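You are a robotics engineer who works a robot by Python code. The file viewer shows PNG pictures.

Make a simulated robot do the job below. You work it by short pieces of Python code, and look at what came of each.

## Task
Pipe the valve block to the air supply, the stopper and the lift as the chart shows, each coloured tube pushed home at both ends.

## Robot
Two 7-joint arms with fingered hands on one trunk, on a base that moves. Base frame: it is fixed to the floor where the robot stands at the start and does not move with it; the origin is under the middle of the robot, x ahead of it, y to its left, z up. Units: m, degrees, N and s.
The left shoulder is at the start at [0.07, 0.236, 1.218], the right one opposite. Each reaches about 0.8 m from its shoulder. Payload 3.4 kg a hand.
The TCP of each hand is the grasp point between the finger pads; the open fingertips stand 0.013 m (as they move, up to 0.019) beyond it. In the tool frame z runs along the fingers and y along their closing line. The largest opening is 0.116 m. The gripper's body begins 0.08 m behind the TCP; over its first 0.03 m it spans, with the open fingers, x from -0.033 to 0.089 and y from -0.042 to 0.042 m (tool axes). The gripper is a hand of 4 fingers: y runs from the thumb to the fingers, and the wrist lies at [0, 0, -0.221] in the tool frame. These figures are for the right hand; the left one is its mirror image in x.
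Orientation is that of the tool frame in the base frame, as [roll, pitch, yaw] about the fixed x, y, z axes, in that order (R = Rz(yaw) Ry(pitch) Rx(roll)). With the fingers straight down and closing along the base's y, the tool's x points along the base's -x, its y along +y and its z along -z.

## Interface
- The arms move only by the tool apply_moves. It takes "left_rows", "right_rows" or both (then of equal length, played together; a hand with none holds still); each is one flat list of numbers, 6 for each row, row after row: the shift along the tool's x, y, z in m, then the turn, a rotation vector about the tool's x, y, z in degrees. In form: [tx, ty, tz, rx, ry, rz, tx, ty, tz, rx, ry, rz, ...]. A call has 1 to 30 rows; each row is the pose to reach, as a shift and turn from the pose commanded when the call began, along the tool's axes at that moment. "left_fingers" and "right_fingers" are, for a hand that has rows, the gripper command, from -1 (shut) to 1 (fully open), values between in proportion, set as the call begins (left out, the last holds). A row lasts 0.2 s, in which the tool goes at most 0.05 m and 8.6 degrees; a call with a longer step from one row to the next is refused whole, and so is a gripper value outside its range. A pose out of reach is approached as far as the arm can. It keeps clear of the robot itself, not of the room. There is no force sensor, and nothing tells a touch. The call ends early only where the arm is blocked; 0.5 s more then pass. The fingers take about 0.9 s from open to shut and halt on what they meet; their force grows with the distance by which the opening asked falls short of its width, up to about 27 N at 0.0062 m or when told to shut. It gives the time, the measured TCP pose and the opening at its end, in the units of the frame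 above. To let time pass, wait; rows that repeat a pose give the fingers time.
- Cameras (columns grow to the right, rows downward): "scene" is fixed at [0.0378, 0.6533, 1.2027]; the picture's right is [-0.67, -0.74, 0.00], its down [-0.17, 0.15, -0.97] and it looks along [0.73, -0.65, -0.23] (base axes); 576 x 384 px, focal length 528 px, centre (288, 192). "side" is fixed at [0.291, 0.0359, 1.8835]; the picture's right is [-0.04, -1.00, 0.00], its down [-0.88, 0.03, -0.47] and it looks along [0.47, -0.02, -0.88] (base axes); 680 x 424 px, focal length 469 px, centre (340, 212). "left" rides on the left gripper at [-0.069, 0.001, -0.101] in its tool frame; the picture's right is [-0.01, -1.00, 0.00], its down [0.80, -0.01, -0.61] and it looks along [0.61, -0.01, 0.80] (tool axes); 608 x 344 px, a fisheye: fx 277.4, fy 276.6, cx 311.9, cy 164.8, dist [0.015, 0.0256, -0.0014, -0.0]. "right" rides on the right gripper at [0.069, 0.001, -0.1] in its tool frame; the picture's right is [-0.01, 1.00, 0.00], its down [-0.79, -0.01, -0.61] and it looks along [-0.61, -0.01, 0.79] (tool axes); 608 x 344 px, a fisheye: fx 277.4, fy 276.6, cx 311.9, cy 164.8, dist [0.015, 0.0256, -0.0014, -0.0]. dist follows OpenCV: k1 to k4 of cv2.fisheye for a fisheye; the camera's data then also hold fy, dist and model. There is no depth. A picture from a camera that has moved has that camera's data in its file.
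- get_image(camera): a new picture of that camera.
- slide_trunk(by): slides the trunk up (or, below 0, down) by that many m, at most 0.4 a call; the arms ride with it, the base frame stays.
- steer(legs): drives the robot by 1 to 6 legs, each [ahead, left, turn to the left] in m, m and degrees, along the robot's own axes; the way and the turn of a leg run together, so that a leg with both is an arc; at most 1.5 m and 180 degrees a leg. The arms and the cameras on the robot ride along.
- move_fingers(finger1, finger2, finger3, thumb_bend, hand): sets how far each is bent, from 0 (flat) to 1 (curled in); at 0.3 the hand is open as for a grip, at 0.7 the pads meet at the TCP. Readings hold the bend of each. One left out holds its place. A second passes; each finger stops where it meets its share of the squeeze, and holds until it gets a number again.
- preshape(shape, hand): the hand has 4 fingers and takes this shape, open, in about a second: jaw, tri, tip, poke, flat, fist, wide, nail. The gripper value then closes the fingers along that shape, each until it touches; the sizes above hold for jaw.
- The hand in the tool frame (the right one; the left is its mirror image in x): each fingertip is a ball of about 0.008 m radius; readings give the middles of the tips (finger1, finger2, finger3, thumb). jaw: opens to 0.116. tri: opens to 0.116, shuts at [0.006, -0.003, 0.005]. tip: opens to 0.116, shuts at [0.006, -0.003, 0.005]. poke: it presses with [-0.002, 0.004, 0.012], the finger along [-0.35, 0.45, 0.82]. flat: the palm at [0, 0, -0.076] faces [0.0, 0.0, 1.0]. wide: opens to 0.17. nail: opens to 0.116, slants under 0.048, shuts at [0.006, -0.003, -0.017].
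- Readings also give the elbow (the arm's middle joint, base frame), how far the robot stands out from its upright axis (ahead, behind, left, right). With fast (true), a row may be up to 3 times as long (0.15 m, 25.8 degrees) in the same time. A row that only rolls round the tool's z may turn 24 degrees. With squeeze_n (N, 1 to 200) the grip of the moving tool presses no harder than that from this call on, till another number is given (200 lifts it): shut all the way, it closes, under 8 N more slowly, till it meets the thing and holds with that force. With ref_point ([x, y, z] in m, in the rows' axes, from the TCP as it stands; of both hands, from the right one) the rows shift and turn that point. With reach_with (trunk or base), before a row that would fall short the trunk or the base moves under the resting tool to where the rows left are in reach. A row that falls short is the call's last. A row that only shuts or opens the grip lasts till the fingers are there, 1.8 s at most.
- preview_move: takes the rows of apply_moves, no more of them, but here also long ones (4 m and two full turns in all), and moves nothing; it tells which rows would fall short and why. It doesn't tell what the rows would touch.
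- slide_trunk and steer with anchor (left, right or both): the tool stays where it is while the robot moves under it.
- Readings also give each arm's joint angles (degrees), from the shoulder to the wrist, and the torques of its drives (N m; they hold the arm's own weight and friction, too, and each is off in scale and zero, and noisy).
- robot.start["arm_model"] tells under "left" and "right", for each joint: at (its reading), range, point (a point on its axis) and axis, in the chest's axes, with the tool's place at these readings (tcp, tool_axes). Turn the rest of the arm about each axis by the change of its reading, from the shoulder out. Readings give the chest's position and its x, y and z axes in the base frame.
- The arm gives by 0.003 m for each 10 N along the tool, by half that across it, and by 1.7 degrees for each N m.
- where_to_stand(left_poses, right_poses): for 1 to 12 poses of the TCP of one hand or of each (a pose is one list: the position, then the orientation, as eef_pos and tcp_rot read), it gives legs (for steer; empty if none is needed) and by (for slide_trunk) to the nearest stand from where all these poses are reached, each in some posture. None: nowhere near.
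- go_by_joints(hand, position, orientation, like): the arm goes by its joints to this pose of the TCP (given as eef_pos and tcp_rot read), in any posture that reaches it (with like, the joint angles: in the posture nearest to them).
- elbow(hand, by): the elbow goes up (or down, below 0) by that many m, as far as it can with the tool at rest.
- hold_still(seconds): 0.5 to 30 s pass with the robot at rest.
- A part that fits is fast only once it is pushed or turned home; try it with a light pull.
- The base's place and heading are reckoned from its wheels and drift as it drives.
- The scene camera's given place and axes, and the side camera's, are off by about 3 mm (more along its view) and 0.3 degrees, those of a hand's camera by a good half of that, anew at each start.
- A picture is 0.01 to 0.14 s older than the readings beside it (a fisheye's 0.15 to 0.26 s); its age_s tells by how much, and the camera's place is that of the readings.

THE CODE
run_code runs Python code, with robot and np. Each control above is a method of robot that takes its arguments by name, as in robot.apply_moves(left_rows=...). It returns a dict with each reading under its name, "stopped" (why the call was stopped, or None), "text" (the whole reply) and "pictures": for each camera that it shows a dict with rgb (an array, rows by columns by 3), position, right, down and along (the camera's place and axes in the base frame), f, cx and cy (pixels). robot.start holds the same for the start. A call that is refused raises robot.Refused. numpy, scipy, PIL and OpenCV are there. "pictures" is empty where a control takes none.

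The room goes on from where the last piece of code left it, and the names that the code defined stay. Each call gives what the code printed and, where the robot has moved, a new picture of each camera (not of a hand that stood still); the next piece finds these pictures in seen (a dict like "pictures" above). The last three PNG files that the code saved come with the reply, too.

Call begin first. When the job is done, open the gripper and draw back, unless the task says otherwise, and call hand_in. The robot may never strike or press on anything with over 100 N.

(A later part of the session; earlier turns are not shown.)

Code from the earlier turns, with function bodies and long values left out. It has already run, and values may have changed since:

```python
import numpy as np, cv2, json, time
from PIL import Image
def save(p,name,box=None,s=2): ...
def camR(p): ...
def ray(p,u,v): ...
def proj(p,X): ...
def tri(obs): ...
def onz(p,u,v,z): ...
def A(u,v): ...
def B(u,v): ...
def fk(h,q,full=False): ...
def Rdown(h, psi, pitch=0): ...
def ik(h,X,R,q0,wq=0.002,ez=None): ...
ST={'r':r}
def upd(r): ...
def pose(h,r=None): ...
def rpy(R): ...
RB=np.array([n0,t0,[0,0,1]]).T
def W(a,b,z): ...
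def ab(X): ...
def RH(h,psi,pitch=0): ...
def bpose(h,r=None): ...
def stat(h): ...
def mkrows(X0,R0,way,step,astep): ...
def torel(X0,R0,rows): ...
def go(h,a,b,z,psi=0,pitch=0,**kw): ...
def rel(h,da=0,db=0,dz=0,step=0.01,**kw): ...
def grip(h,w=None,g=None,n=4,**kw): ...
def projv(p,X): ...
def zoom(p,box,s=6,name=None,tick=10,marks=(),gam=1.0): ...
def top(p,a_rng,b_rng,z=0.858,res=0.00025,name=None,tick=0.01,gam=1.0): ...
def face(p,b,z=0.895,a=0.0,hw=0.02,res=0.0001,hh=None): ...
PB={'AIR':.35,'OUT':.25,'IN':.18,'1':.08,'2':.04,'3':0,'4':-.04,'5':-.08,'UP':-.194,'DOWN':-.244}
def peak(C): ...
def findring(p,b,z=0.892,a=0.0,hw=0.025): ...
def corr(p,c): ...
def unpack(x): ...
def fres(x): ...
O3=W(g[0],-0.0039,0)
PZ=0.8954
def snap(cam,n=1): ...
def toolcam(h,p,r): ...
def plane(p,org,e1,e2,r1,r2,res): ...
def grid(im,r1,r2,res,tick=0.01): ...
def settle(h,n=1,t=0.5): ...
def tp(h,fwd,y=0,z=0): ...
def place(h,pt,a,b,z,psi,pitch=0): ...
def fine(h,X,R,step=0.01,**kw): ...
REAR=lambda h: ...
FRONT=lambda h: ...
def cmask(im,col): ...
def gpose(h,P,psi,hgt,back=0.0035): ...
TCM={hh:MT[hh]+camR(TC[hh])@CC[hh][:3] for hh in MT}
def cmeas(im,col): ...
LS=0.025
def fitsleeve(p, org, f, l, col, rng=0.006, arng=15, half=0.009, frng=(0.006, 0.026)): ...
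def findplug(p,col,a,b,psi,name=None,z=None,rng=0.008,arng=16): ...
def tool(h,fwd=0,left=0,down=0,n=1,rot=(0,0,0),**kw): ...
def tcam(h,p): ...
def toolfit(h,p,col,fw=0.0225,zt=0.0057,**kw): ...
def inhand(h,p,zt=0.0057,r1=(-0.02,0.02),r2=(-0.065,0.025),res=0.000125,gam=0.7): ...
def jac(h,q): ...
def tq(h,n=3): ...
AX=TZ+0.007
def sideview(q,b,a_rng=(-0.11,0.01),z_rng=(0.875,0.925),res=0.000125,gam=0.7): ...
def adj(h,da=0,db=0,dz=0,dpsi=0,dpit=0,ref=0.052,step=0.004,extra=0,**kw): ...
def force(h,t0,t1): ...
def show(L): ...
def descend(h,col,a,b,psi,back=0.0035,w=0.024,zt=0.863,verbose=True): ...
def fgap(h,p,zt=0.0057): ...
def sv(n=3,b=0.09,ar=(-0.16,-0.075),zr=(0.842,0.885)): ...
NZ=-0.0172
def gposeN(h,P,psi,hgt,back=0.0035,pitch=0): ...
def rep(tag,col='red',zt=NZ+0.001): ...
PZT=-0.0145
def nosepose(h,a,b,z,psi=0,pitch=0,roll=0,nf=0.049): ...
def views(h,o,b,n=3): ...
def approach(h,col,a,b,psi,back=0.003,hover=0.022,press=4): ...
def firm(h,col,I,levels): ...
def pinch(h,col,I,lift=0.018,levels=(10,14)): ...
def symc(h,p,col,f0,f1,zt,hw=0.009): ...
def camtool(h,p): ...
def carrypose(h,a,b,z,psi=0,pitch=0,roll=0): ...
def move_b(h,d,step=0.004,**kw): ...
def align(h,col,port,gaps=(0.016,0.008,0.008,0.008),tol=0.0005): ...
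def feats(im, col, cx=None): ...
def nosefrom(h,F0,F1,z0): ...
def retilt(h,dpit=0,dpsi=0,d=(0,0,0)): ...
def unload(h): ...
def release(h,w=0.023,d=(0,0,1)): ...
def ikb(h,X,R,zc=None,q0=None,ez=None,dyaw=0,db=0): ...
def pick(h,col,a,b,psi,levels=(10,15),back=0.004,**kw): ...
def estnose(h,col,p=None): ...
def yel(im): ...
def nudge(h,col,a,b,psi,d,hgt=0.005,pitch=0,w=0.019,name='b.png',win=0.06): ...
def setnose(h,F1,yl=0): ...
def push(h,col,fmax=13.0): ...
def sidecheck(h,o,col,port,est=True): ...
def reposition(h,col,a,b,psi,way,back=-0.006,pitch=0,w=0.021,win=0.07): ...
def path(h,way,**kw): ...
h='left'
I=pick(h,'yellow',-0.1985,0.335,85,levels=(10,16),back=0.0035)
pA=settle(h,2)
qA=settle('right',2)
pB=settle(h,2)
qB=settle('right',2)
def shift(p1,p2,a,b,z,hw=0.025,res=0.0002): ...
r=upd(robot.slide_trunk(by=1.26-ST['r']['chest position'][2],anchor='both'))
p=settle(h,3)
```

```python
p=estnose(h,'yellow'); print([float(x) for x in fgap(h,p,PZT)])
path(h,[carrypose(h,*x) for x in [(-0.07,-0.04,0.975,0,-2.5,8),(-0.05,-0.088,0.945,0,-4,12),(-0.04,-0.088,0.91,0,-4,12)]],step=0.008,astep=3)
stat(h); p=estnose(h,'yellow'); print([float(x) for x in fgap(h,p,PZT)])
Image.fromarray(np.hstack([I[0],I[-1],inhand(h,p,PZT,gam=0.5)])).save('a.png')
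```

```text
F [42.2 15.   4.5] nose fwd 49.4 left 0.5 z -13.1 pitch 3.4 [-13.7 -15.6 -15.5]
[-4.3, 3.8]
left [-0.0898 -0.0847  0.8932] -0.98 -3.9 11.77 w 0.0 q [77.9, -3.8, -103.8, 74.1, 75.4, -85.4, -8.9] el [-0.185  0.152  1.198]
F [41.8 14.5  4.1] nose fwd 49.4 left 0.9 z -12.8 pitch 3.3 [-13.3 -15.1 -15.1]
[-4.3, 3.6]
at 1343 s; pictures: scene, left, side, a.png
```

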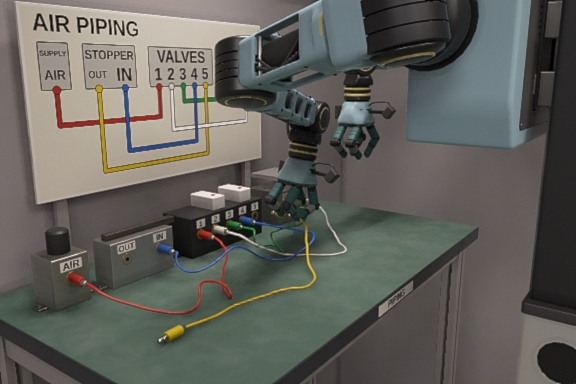

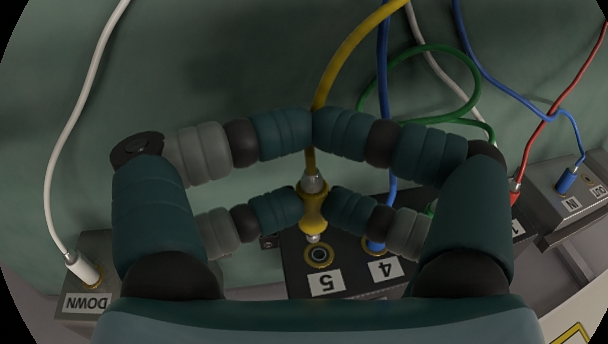

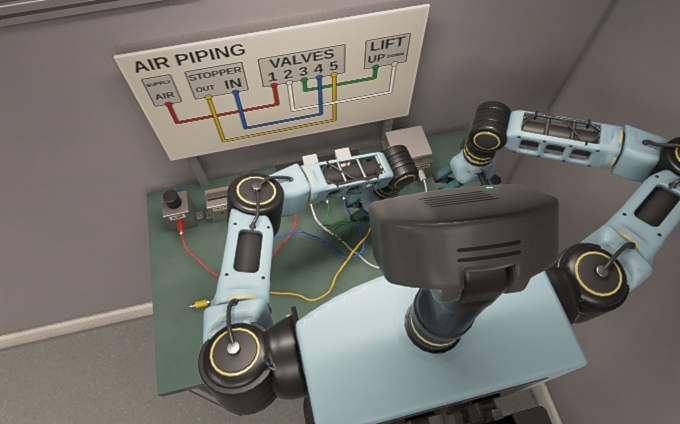

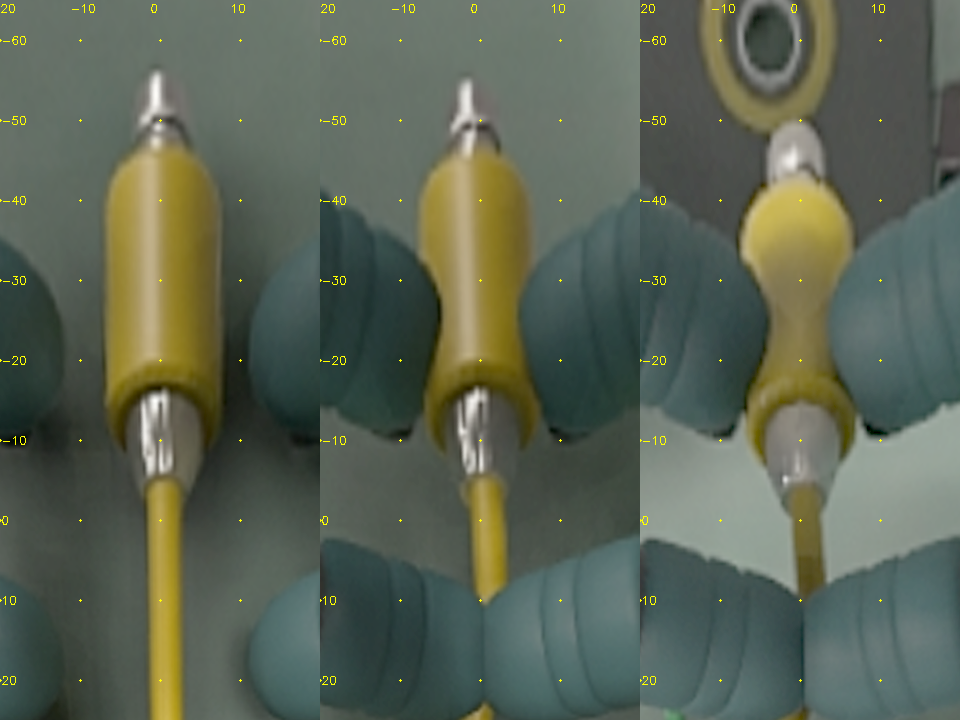

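```python
def masked(h,p,rad=0.0078):
    s=1 if h=='right' else -1; X,R=camtool(h,p); N=ST['nose']; pit=np.radians(ST['pit']); d=np.array([-s*np.cos(pit),0,np.sin(pit)]); u=np.array([0,1.,0]); v=np.cross(d,u)
    pts=[X+R@(N-d*l+rad*(np.cos(t)*u+np.sin(t)*v)) for l in (0.0145,0.045) for t in np.linspace(0,2*np.pi,36)]
    uv=projv(p,np.array(pts)); hull=cv2.convexHull((uv*16).round().astype(np.int32)); q=dict(p); im=p['rgb'].copy(); cv2.fillConvexPoly(im,hull,(60,60,60),cv2.LINE_AA,4); q['rgb']=im; return q
def aligny(h,col,port,gaps,tol=0.0005):
    s=1 if h=='right' else -1
    for i,gp in enumerate(gaps):
        p=settle(h,2); X,R=camtool(h,p); N=ST['nose'].copy(); yl,w=symc(h,p,col,-s*N[0]-0.019,-s*N[0]-0.014,N[2]); N[1]=s*yl
        nb=ab(X+R@N); pm=masked(h,p); f=findring(pm,PB[port],PZ,0,0.019)
        e=np.array([-gp-nb[0],f[0]-nb[1],f[1]-nb[2]]); print('nose',nb.round(4),'yl %.1f w %.1f'%(yl*1e3,w*1e3),'ring %.4f %.4f q%.2f'%f[:3],'err',(e[1:]*1e3).round(1))
        ST['p']=p; ST['pm']=pm; ST['gap']=-nb[0]
        if f[2]<0.55 or np.abs(e[1:]).max()>0.016: print('doubtful'); return False
        if i>=2 and np.abs(e[1:]).max()<tol: return True
        move_b(h,e); ST['gap']=gp
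    ST['p']=settle(h,2); return True
retilt(h,0.3,0.3,(0.008,0.003,-0.008))
p=estnose(h,'yellow')
ok=aligny(h,'yellow','5',(0.022,0.015,0.012,0.012)); print(ok)
p=estnose(h,'yellow'); stat(h)
Image.fromarray(np.hstack([inhand(h,p,PZT,gam=0.5),inhand(h,ST['pm'],PZT,gam=0.5)])).save('a.png')
Image.fromarray((255*(p['rgb']/255.)**0.6).astype(np.uint8)).resize((1216,688)).save('b.png')
```

```text
F [41.8 14.5  4.1] nose fwd 49.4 left 0.9 z -12.8 pitch 3.3 [-13.3 -15.1 -15.1]
nose [-0.0324 -0.0857  0.9023] yl 0.7 w 5.8 ring -0.0816 0.8955 q0.91 err [ 4.1 -6.7]
nose [-0.022  -0.0811  0.8956] yl 0.5 w 5.7 ring -0.0802 0.8958 q0.90 err [0.9 0.2]
nose [-0.0142 -0.0818  0.8944] yl 0.6 w 5.6 ring -0.0818 0.8948 q0.88 err [-0.   0.4]
True
F [41.5 14.5  4. ] nose fwd 49.4 left 0.8 z -12.6 pitch 3.4 [-13.2 -15.1 -14.9]
left [-0.0637 -0.0783  0.8794] -0.58 -3.8 11.97 w 0.0 q [76.2, -5.0, -103.9, 66.4, 74.9, -83.5, -14.5] el [-0.187  0.145  1.191]
at 1349 s; pictures: scene, left, side, a.png, b.png
```

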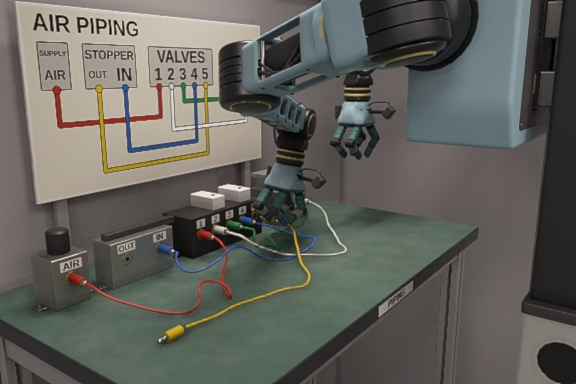

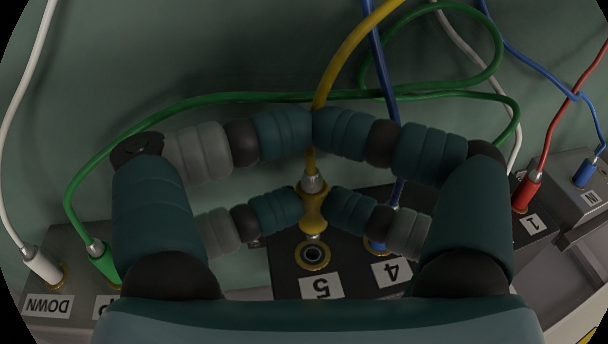

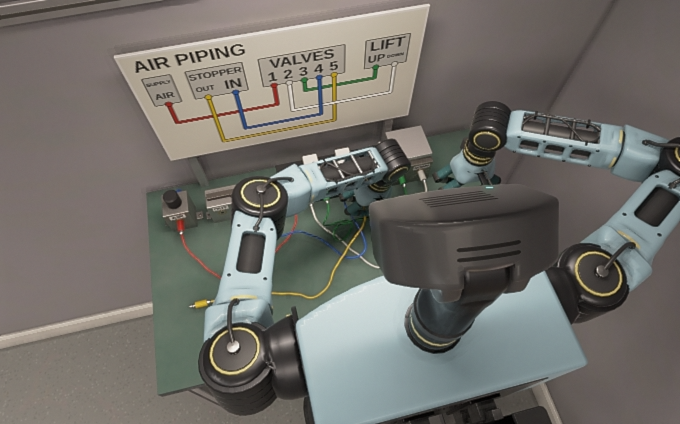

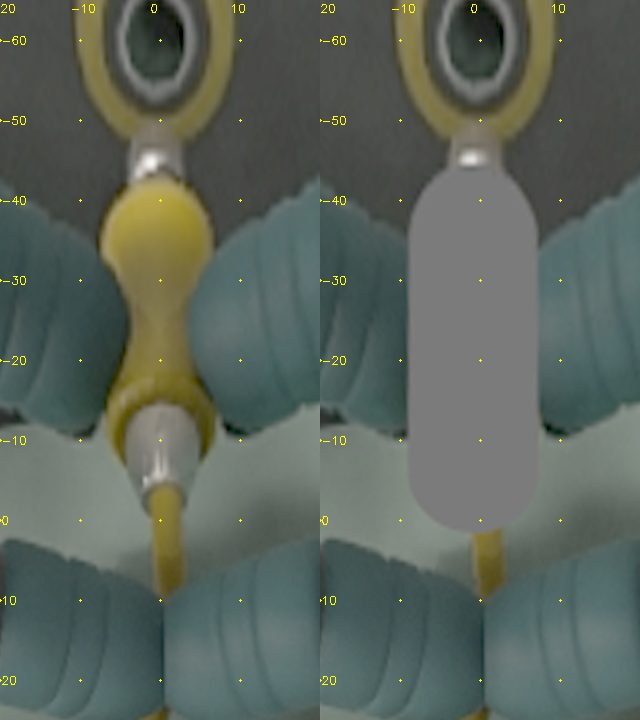

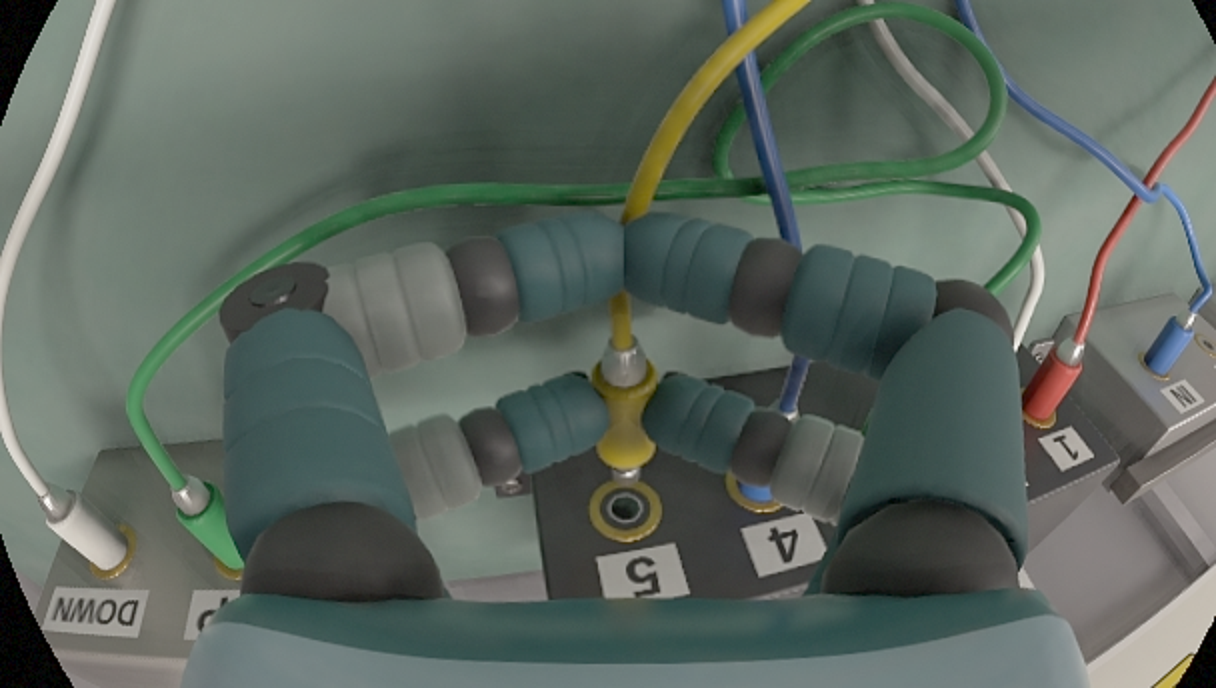

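```python
push(h,'yellow'); stat(h)
p=settle(h,2); Image.fromarray((255*(p['rgb']/255.)**0.6).astype(np.uint8)).resize((1216,688)).save('b.png')
```

```text
cmd 2.0 depth 0.5 [0.3 0.3 0. ]
cmd 5.0 depth 3.0 [ 2. -0.  0.]
cmd 8.0 depth 4.7 [4.2 0.2 0.6]
cmd 11.0 depth 6.8 [ 5.8 -0.2 -0.7]
cmd 14.0 depth 8.2 [ 8.8 -0.3 -1.5]
cmd 17.0 depth 10.3 [11.5 -0.5 -1.2]
cmd 20.0 depth 11.6 [13.3 -0.6 -1.4]
left [-0.0366 -0.0794  0.8824] -0.58 -4.0 11.87 w 0.0 q [75.5, -8.5, -102.7, 55.6, 75.3, -82.7, -21.8] el [-0.194  0.132  1.188]
at 1368 s; pictures: scene, left, side, a.png, b.png
```

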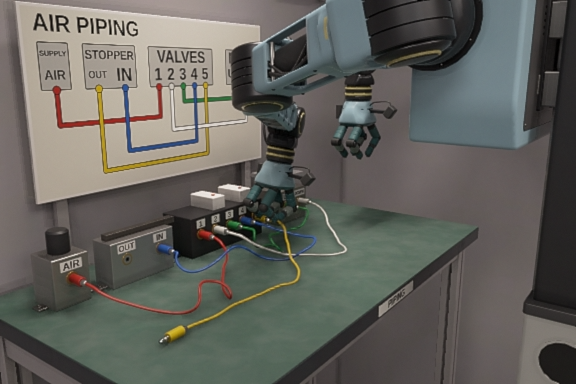

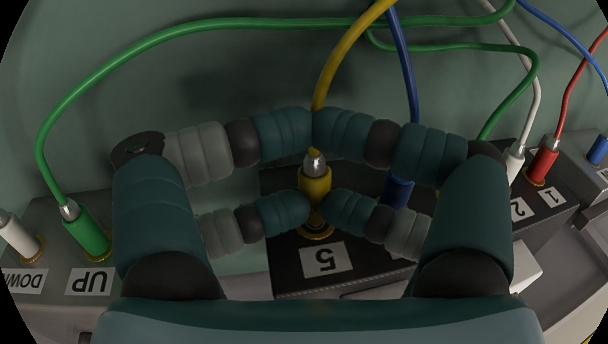

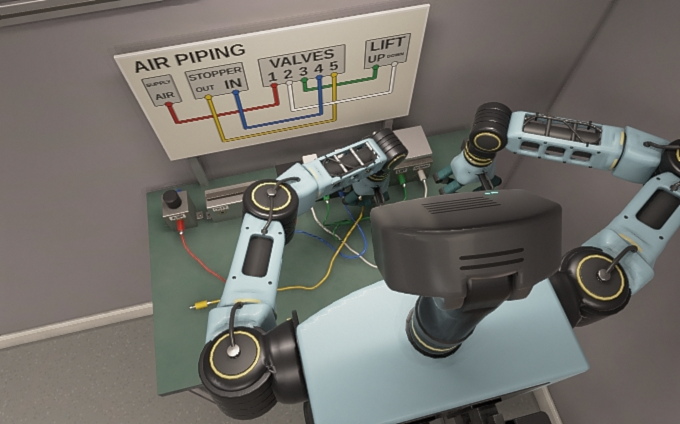

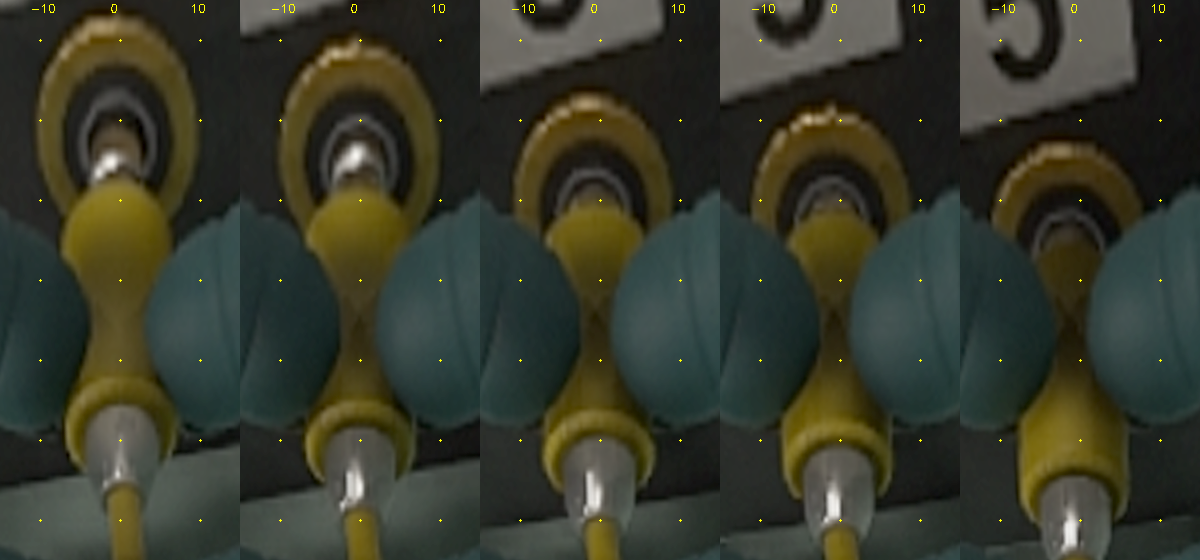

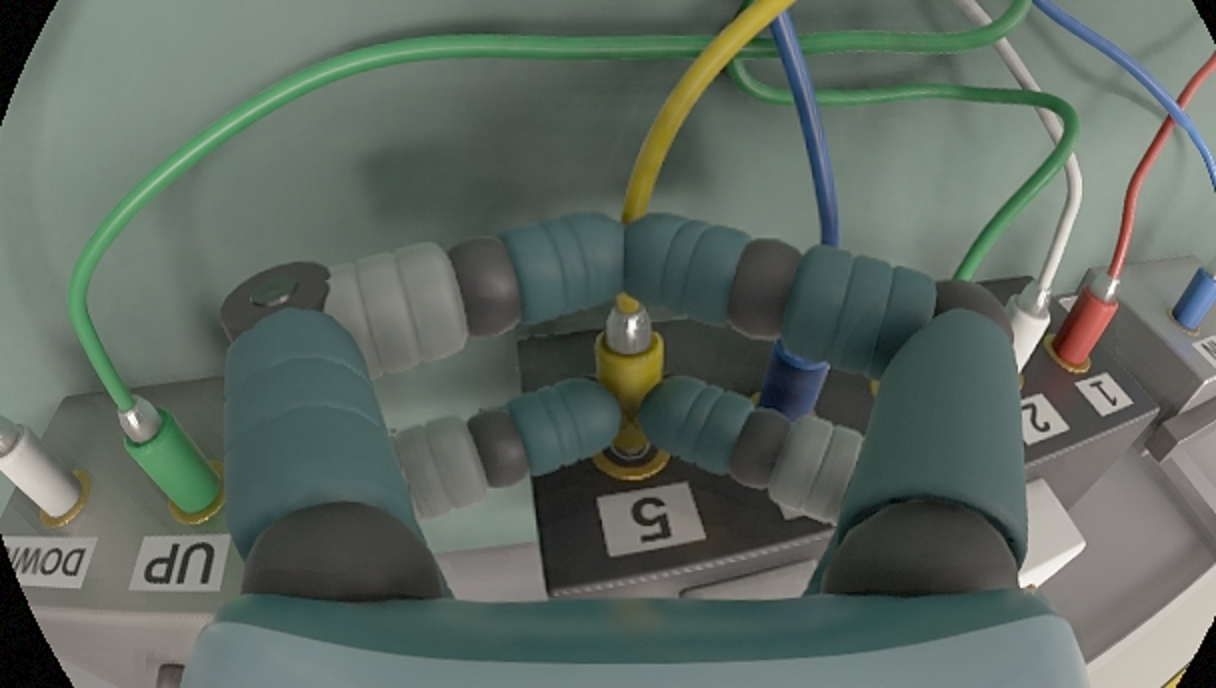

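```python
print(ST['r']['left_fingertips'],ST['r']['left_bend'])
p0=settle(h,2); i0=inhand(h,p0,PZT,gam=0.5)
move_b(h,(-0.005,0,0),step=0.003); F=force(h,ST['T0'],tq(h,3)); ST['F']=F; print(F)
p=settle(h,3); i1=inhand(h,p,PZT,gam=0.5); print(ST['r']['left_fingertips']); stat(h)
X,R=camtool(h,p); print('ring in tool',(R.T@(W(0,-0.0818,0.8948)-X)*1e3).round(1), findring(masked(h,p),PB['5'],PZ,0,0.019))
Image.fromarray(np.hstack([I[0],i0,i1])).save('a.png')
print(TCM,PZT,NZ,LS)
q=settle('right',2); zoom(snap('scene',3),(225,175,325,245),8,'b.png')
```

```text
[[-0.0193, 0.0071, -0.0179], [0.0185, 0.009, -0.0202], [0.0186, -0.0106, -0.0193], [-0.0189, -0.0046, -0.0182]] [0.76, 0.75, 0.74, 0.56]
[ 3.8 -0.2 -4.8]
[[-0.0193, 0.0071, -0.0179], [0.0185, 0.009, -0.0202], [0.0186, -0.0106, -0.0193], [-0.0189, -0.0046, -0.0182]]
left [-0.0366 -0.0794  0.8824] -0.58 -4.1 11.87 w 0.0 q [76.0, -8.4, -104.0, 56.4, 76.2, -82.0, -20.9] el [-0.191  0.131  1.19 ]
ring in tool [ 37.8  -0.6 -11.5] (np.float64(-0.08111653189659118), np.float64(0.8947581139147281), np.float32(0.5002583), array([314.0199, 222.9542]))
{'right': array([ 0.0715,  0.0014, -0.1013]), 'left': array([-0.066 ,  0.0006, -0.1001])} -0.0145 -0.0172 0.025
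at 1372 s; pictures: scene, side, a.png, b.png
```

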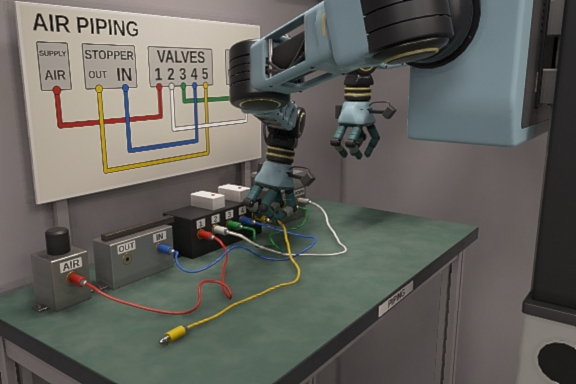

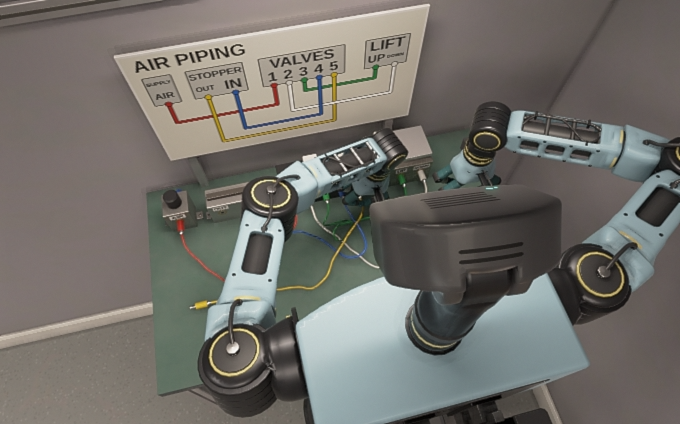

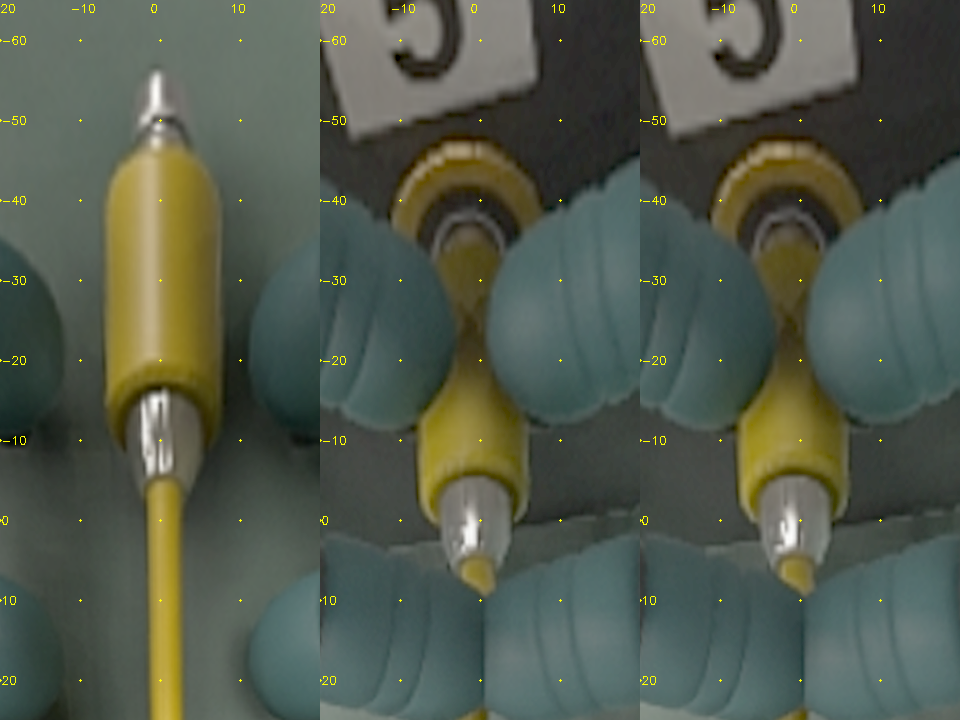

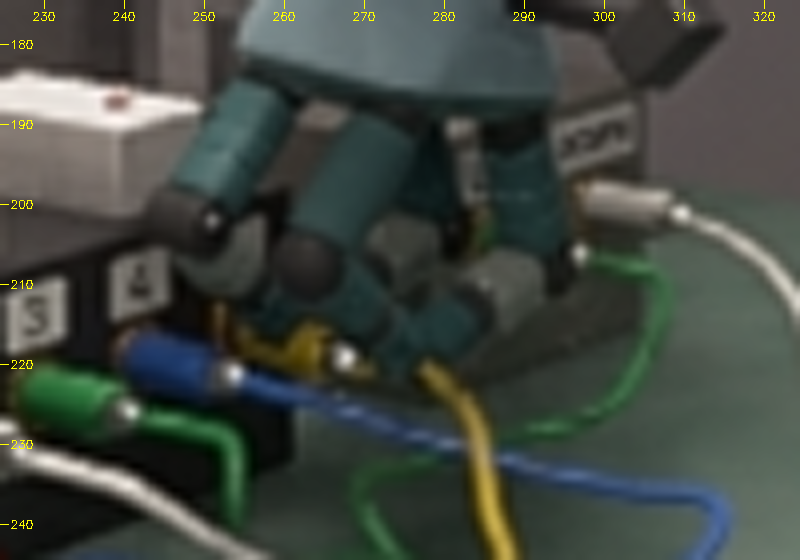

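```python
rows=[0,0,0,0,0,0, -0.001,0,0.003,0,0,0, -0.0055,0,0.0053,0,0,0]
upd(robot.apply_moves(left_rows=rows,left_fingers=0.015/0.116*2-1))
w_=ST['r']['left_gripper_width']
grip(h,g=-1,n=3,squeeze_n=8)
p=settle(h,3); i2=inhand(h,p,PZT,gam=0.5); print(w_,ST['r']['left_fingertips']); stat(h); print(force(h,ST['T0'],tq(h,3)))
X,R=camtool(h,p); print('ring in tool',(R.T@(W(0,-0.0818,0.8948)-X)*1e3).round(1))
Image.fromarray(np.hstack([I[0],i1,i2])).save('a.png'); zoom(snap('scene',3),(225,175,325,245),8,'b.png')
```

```text
0.0154 [[-0.019, 0.007, -0.0169], [0.0189, 0.0123, -0.0178], [0.019, -0.0133, -0.0178], [-0.0185, -0.0052, -0.0172]]
left [-0.0406 -0.0783  0.8732] -0.68 -3.8 11.97 w 0.0004 q [75.2, -8.0, -104.4, 57.3, 75.6, -81.5, -20.2] el [-0.191  0.135  1.187]
[ 0.9 -0.1  0.7]
ring in tool [ 40.7   0.  -20.2]
at 1377 s; pictures: scene, left, side, a.png, b.png
```

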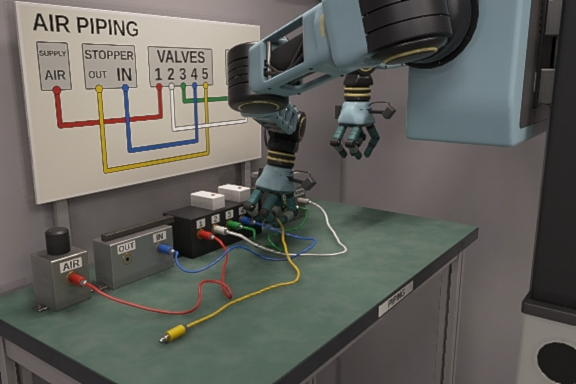

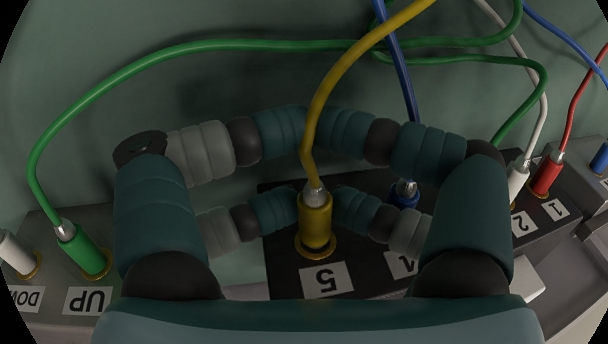

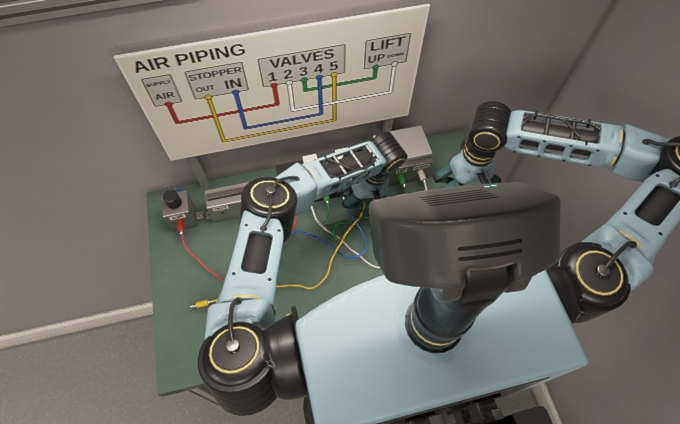

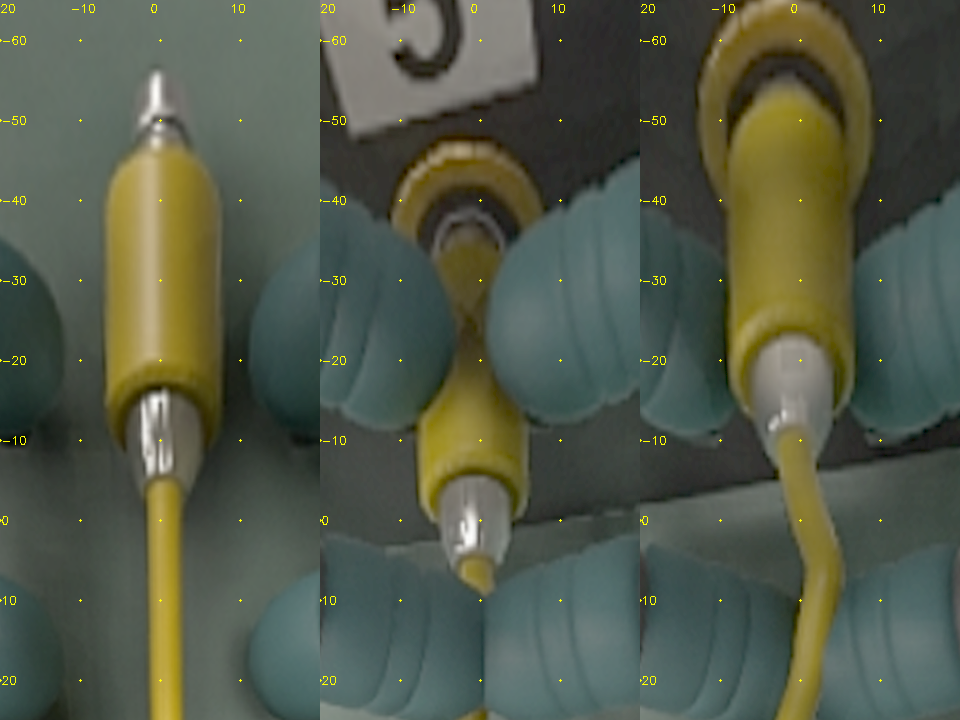

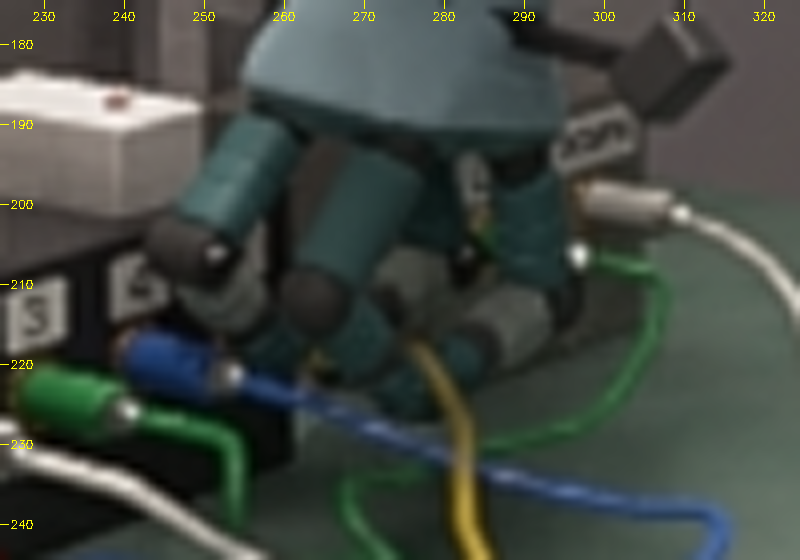

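```python
tool(h,down=-0.0008)
grip(h,g=-1,n=3,squeeze_n=15)
L=[]; T0=tq(h,3); ST['T0']=T0
p=settle(h,2); L.append(inhand(h,p,PZT,r2=(-0.075,0.005),gam=0.5)); X,R=camtool(h,p); a0=ab(X)[0]
for i in range(5):
    move_b(h,(0.0025,0,0),step=0.003); F=force(h,T0,tq(h,2)); ST['F']=F; p=settle(h,2); X,R=camtool(h,p); L.append(inhand(h,p,PZT,r2=(-0.075,0.005),gam=0.5))
    print(i,F,round((ab(X)[0]-a0)*1e3,1),ab(X).round(4))
    if F[0]>11 or np.hypot(F[1],F[2])>4: break
Image.fromarray(np.hstack([x[:,50:270] for x in L])).save('a.png'); print(ST['r']['left_fingertips'])
```

```text
0 [ 4.  -0.2 -0.6] 0.4 [-0.0391 -0.076   0.874 ]
1 [ 7.1 -0.8  0.5] 0.9 [-0.0386 -0.0763  0.8743]
2 [ 8.1 -0.6  2.5] 3.8 [-0.0357 -0.0765  0.8743]
3 [ 7.7 -0.6  3.8] 4.3 [-0.0352 -0.0766  0.8737]
4 [ 7.9 -1.   4.8] 8.9 [-0.0306 -0.0765  0.8718]
[[-0.0188, 0.0066, -0.0179], [0.0197, 0.0111, -0.0183], [0.0184, -0.0115, -0.0184], [-0.0187, -0.0038, -0.0184]]
at 1391 s; pictures: scene, left, side, a.png
```

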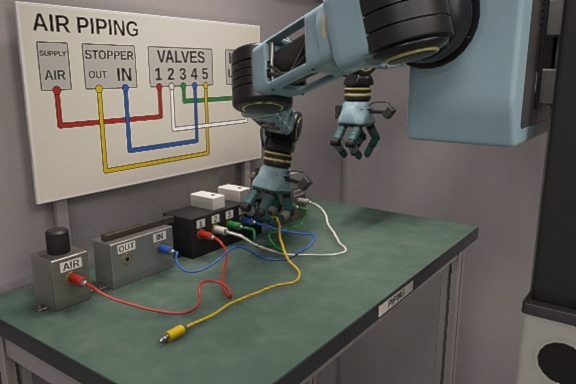

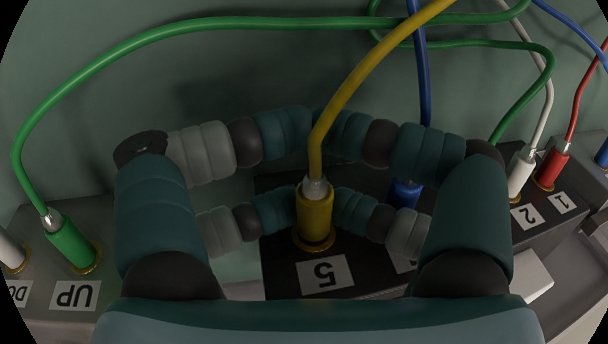

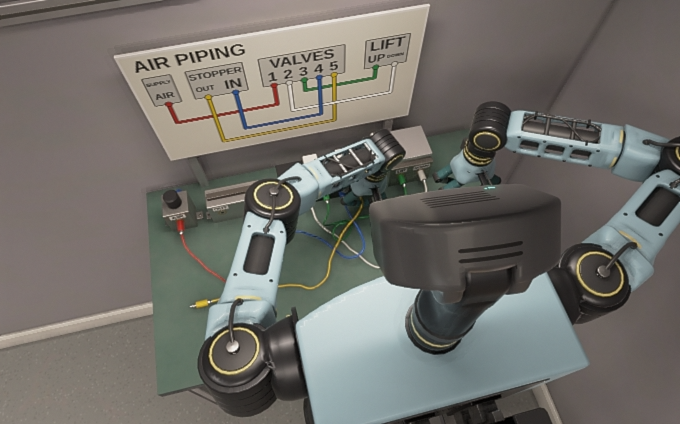

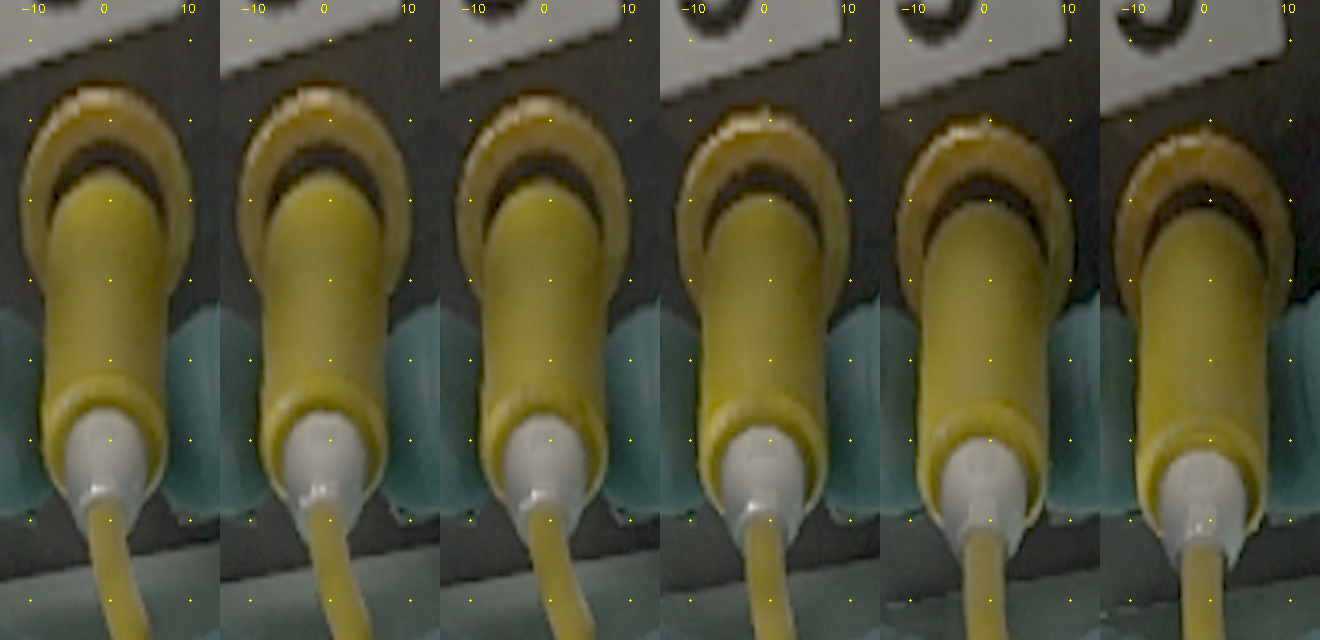

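```python
move_b(h,(-0.0035,0,0),step=0.003)
rows=[0,0,0,0,0,0, -0.001,0,-0.001,0,0,0, -0.0075,0,-0.0035,0,0,0]
upd(robot.apply_moves(left_rows=rows,left_fingers=0.016/0.116*2-1))
p=settle(h,3); i3=inhand(h,p,PZT,r2=(-0.075,0.015),gam=0.5); print(ST['r']['left_fingertips']); stat(h)
X,R=camtool(h,p); print('ring in tool',(R.T@(W(0,-0.0818,0.8948)-X)*1e3).round(1))
Image.fromarray(np.hstack([I[0],i3])).resize((1280,1440)).crop((0,0,1280,1300)).save('a.png'); zoom(snap('scene',3),(225,175,325,245),8,'b.png')
```

```text
[[-0.0191, 0.0159, -0.0168], [0.0197, 0.0163, -0.0169], [0.0191, -0.0164, -0.0172], [-0.0188, -0.0165, -0.0169]]
left [-0.0388 -0.0754  0.8791] -0.48 -3.9 12.07 w 0.0161 q [75.5, -7.5, -103.7, 57.9, 75.4, -82.2, -20.3] el [-0.192  0.139  1.188]
ring in tool [ 38.9   1.4 -14. ]
at 1394 s; pictures: scene, left, side, a.png, b.png
```

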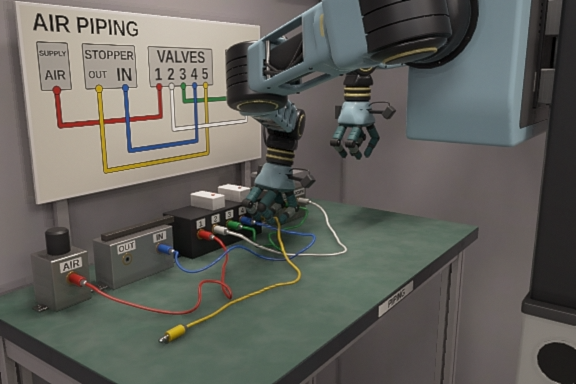

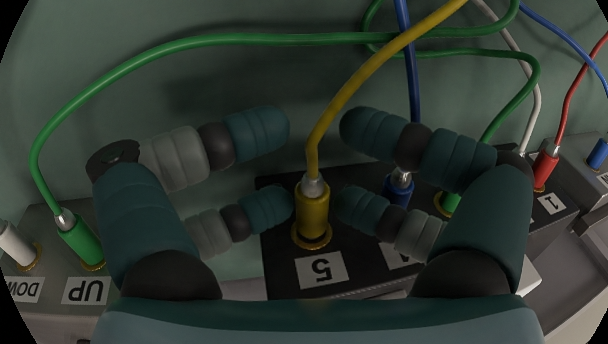

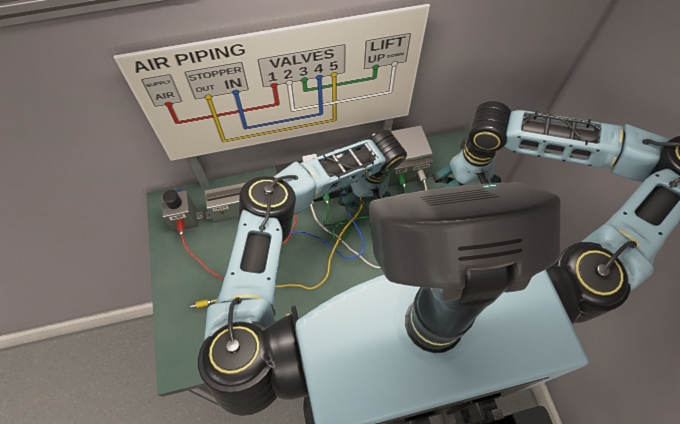

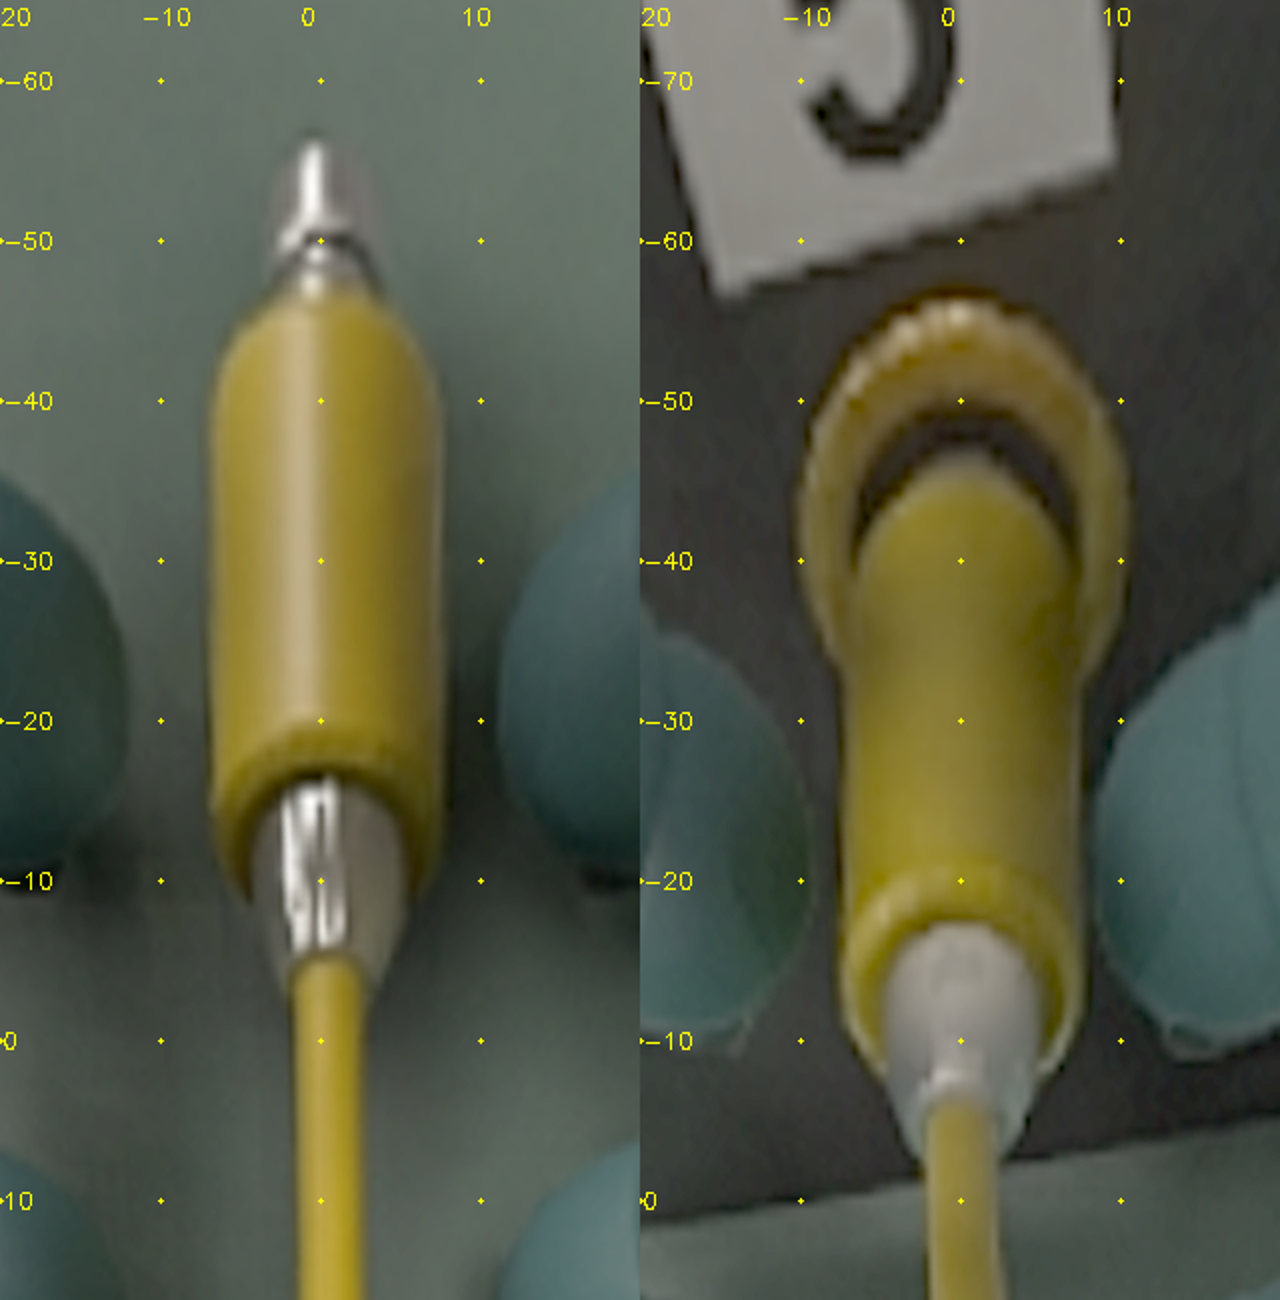

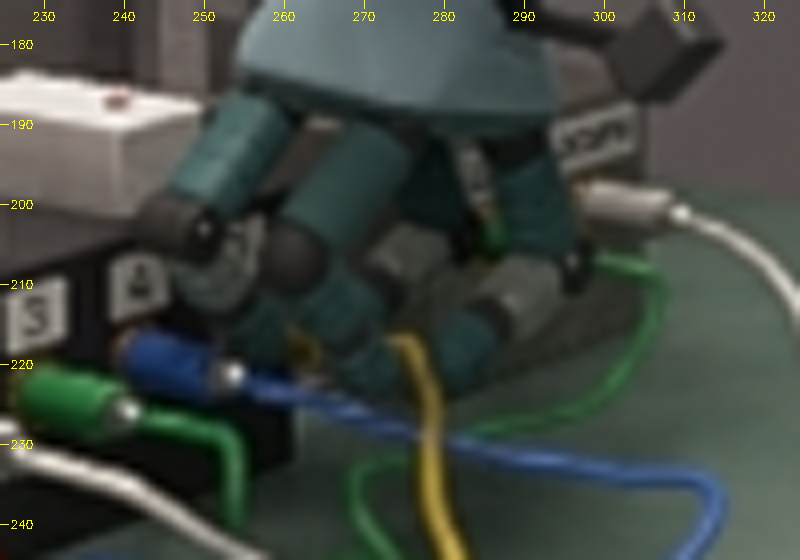

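```python
upd(robot.apply_moves(left_rows=[0,0.0006,0.0021,0,0,0]*2))
grip(h,g=-1,n=3,squeeze_n=8); print(ST['r']['left_fingertips'])
grip(h,g=-1,n=3,squeeze_n=17); print(ST['r']['left_fingertips'])
L=[]; T0=tq(h,2); ST['T0']=T0
p=settle(h,1); L.append(inhand(h,p,PZT,r2=(-0.075,0.005),gam=0.5)); X,R=camtool(h,p); a0=ab(X)[0]; print('ring in tool',(R.T@(W(0,-0.0818,0.8948)-X)*1e3).round(1))
for i,d in enumerate((0.006,0.003,0.003)):
    move_b(h,(d,0,0),step=0.003); F=force(h,T0,tq(h,1)); ST['F']=F; p=settle(h,1); X,R=camtool(h,p); L.append(inhand(h,p,PZT,r2=(-0.075,0.005),gam=0.5))
    print(i,F,round((ab(X)[0]-a0)*1e3,1),ab(X).round(4),ST['r']['left_fingertips'][1:3])
    if F[0]>13 or np.hypot(F[1],F[2])>4: break
Image.fromarray(np.hstack([x[:,50:270] for x in L])).save('a.png')
```

```text
[[-0.0192, 0.0053, -0.0159], [0.0181, 0.0121, -0.0176], [0.0185, -0.012, -0.0184], [-0.019, -0.0034, -0.0157]]
[[-0.0192, 0.0053, -0.0159], [0.019, 0.0116, -0.0183], [0.0185, -0.012, -0.0184], [-0.0188, -0.0036, -0.0167]]
ring in tool [ 39.9   1.1 -18.2]
0 [8.5 0.1 1.9] 2.0 [-0.0366 -0.078   0.8745] [[0.019, 0.0116, -0.0183], [0.0185, -0.012, -0.0184]]
1 [11.5 -0.2  3.1] 3.9 [-0.0347 -0.0772  0.8743] [[0.019, 0.0116, -0.0183], [0.0185, -0.012, -0.0184]]
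2 [ 9.8 -1.   3.8] 7.8 [-0.0308 -0.0772  0.8733] [[0.019, 0.0116, -0.0183], [0.0185, -0.012, -0.0184]]
at 1405 s; pictures: scene, left, side, a.png
```

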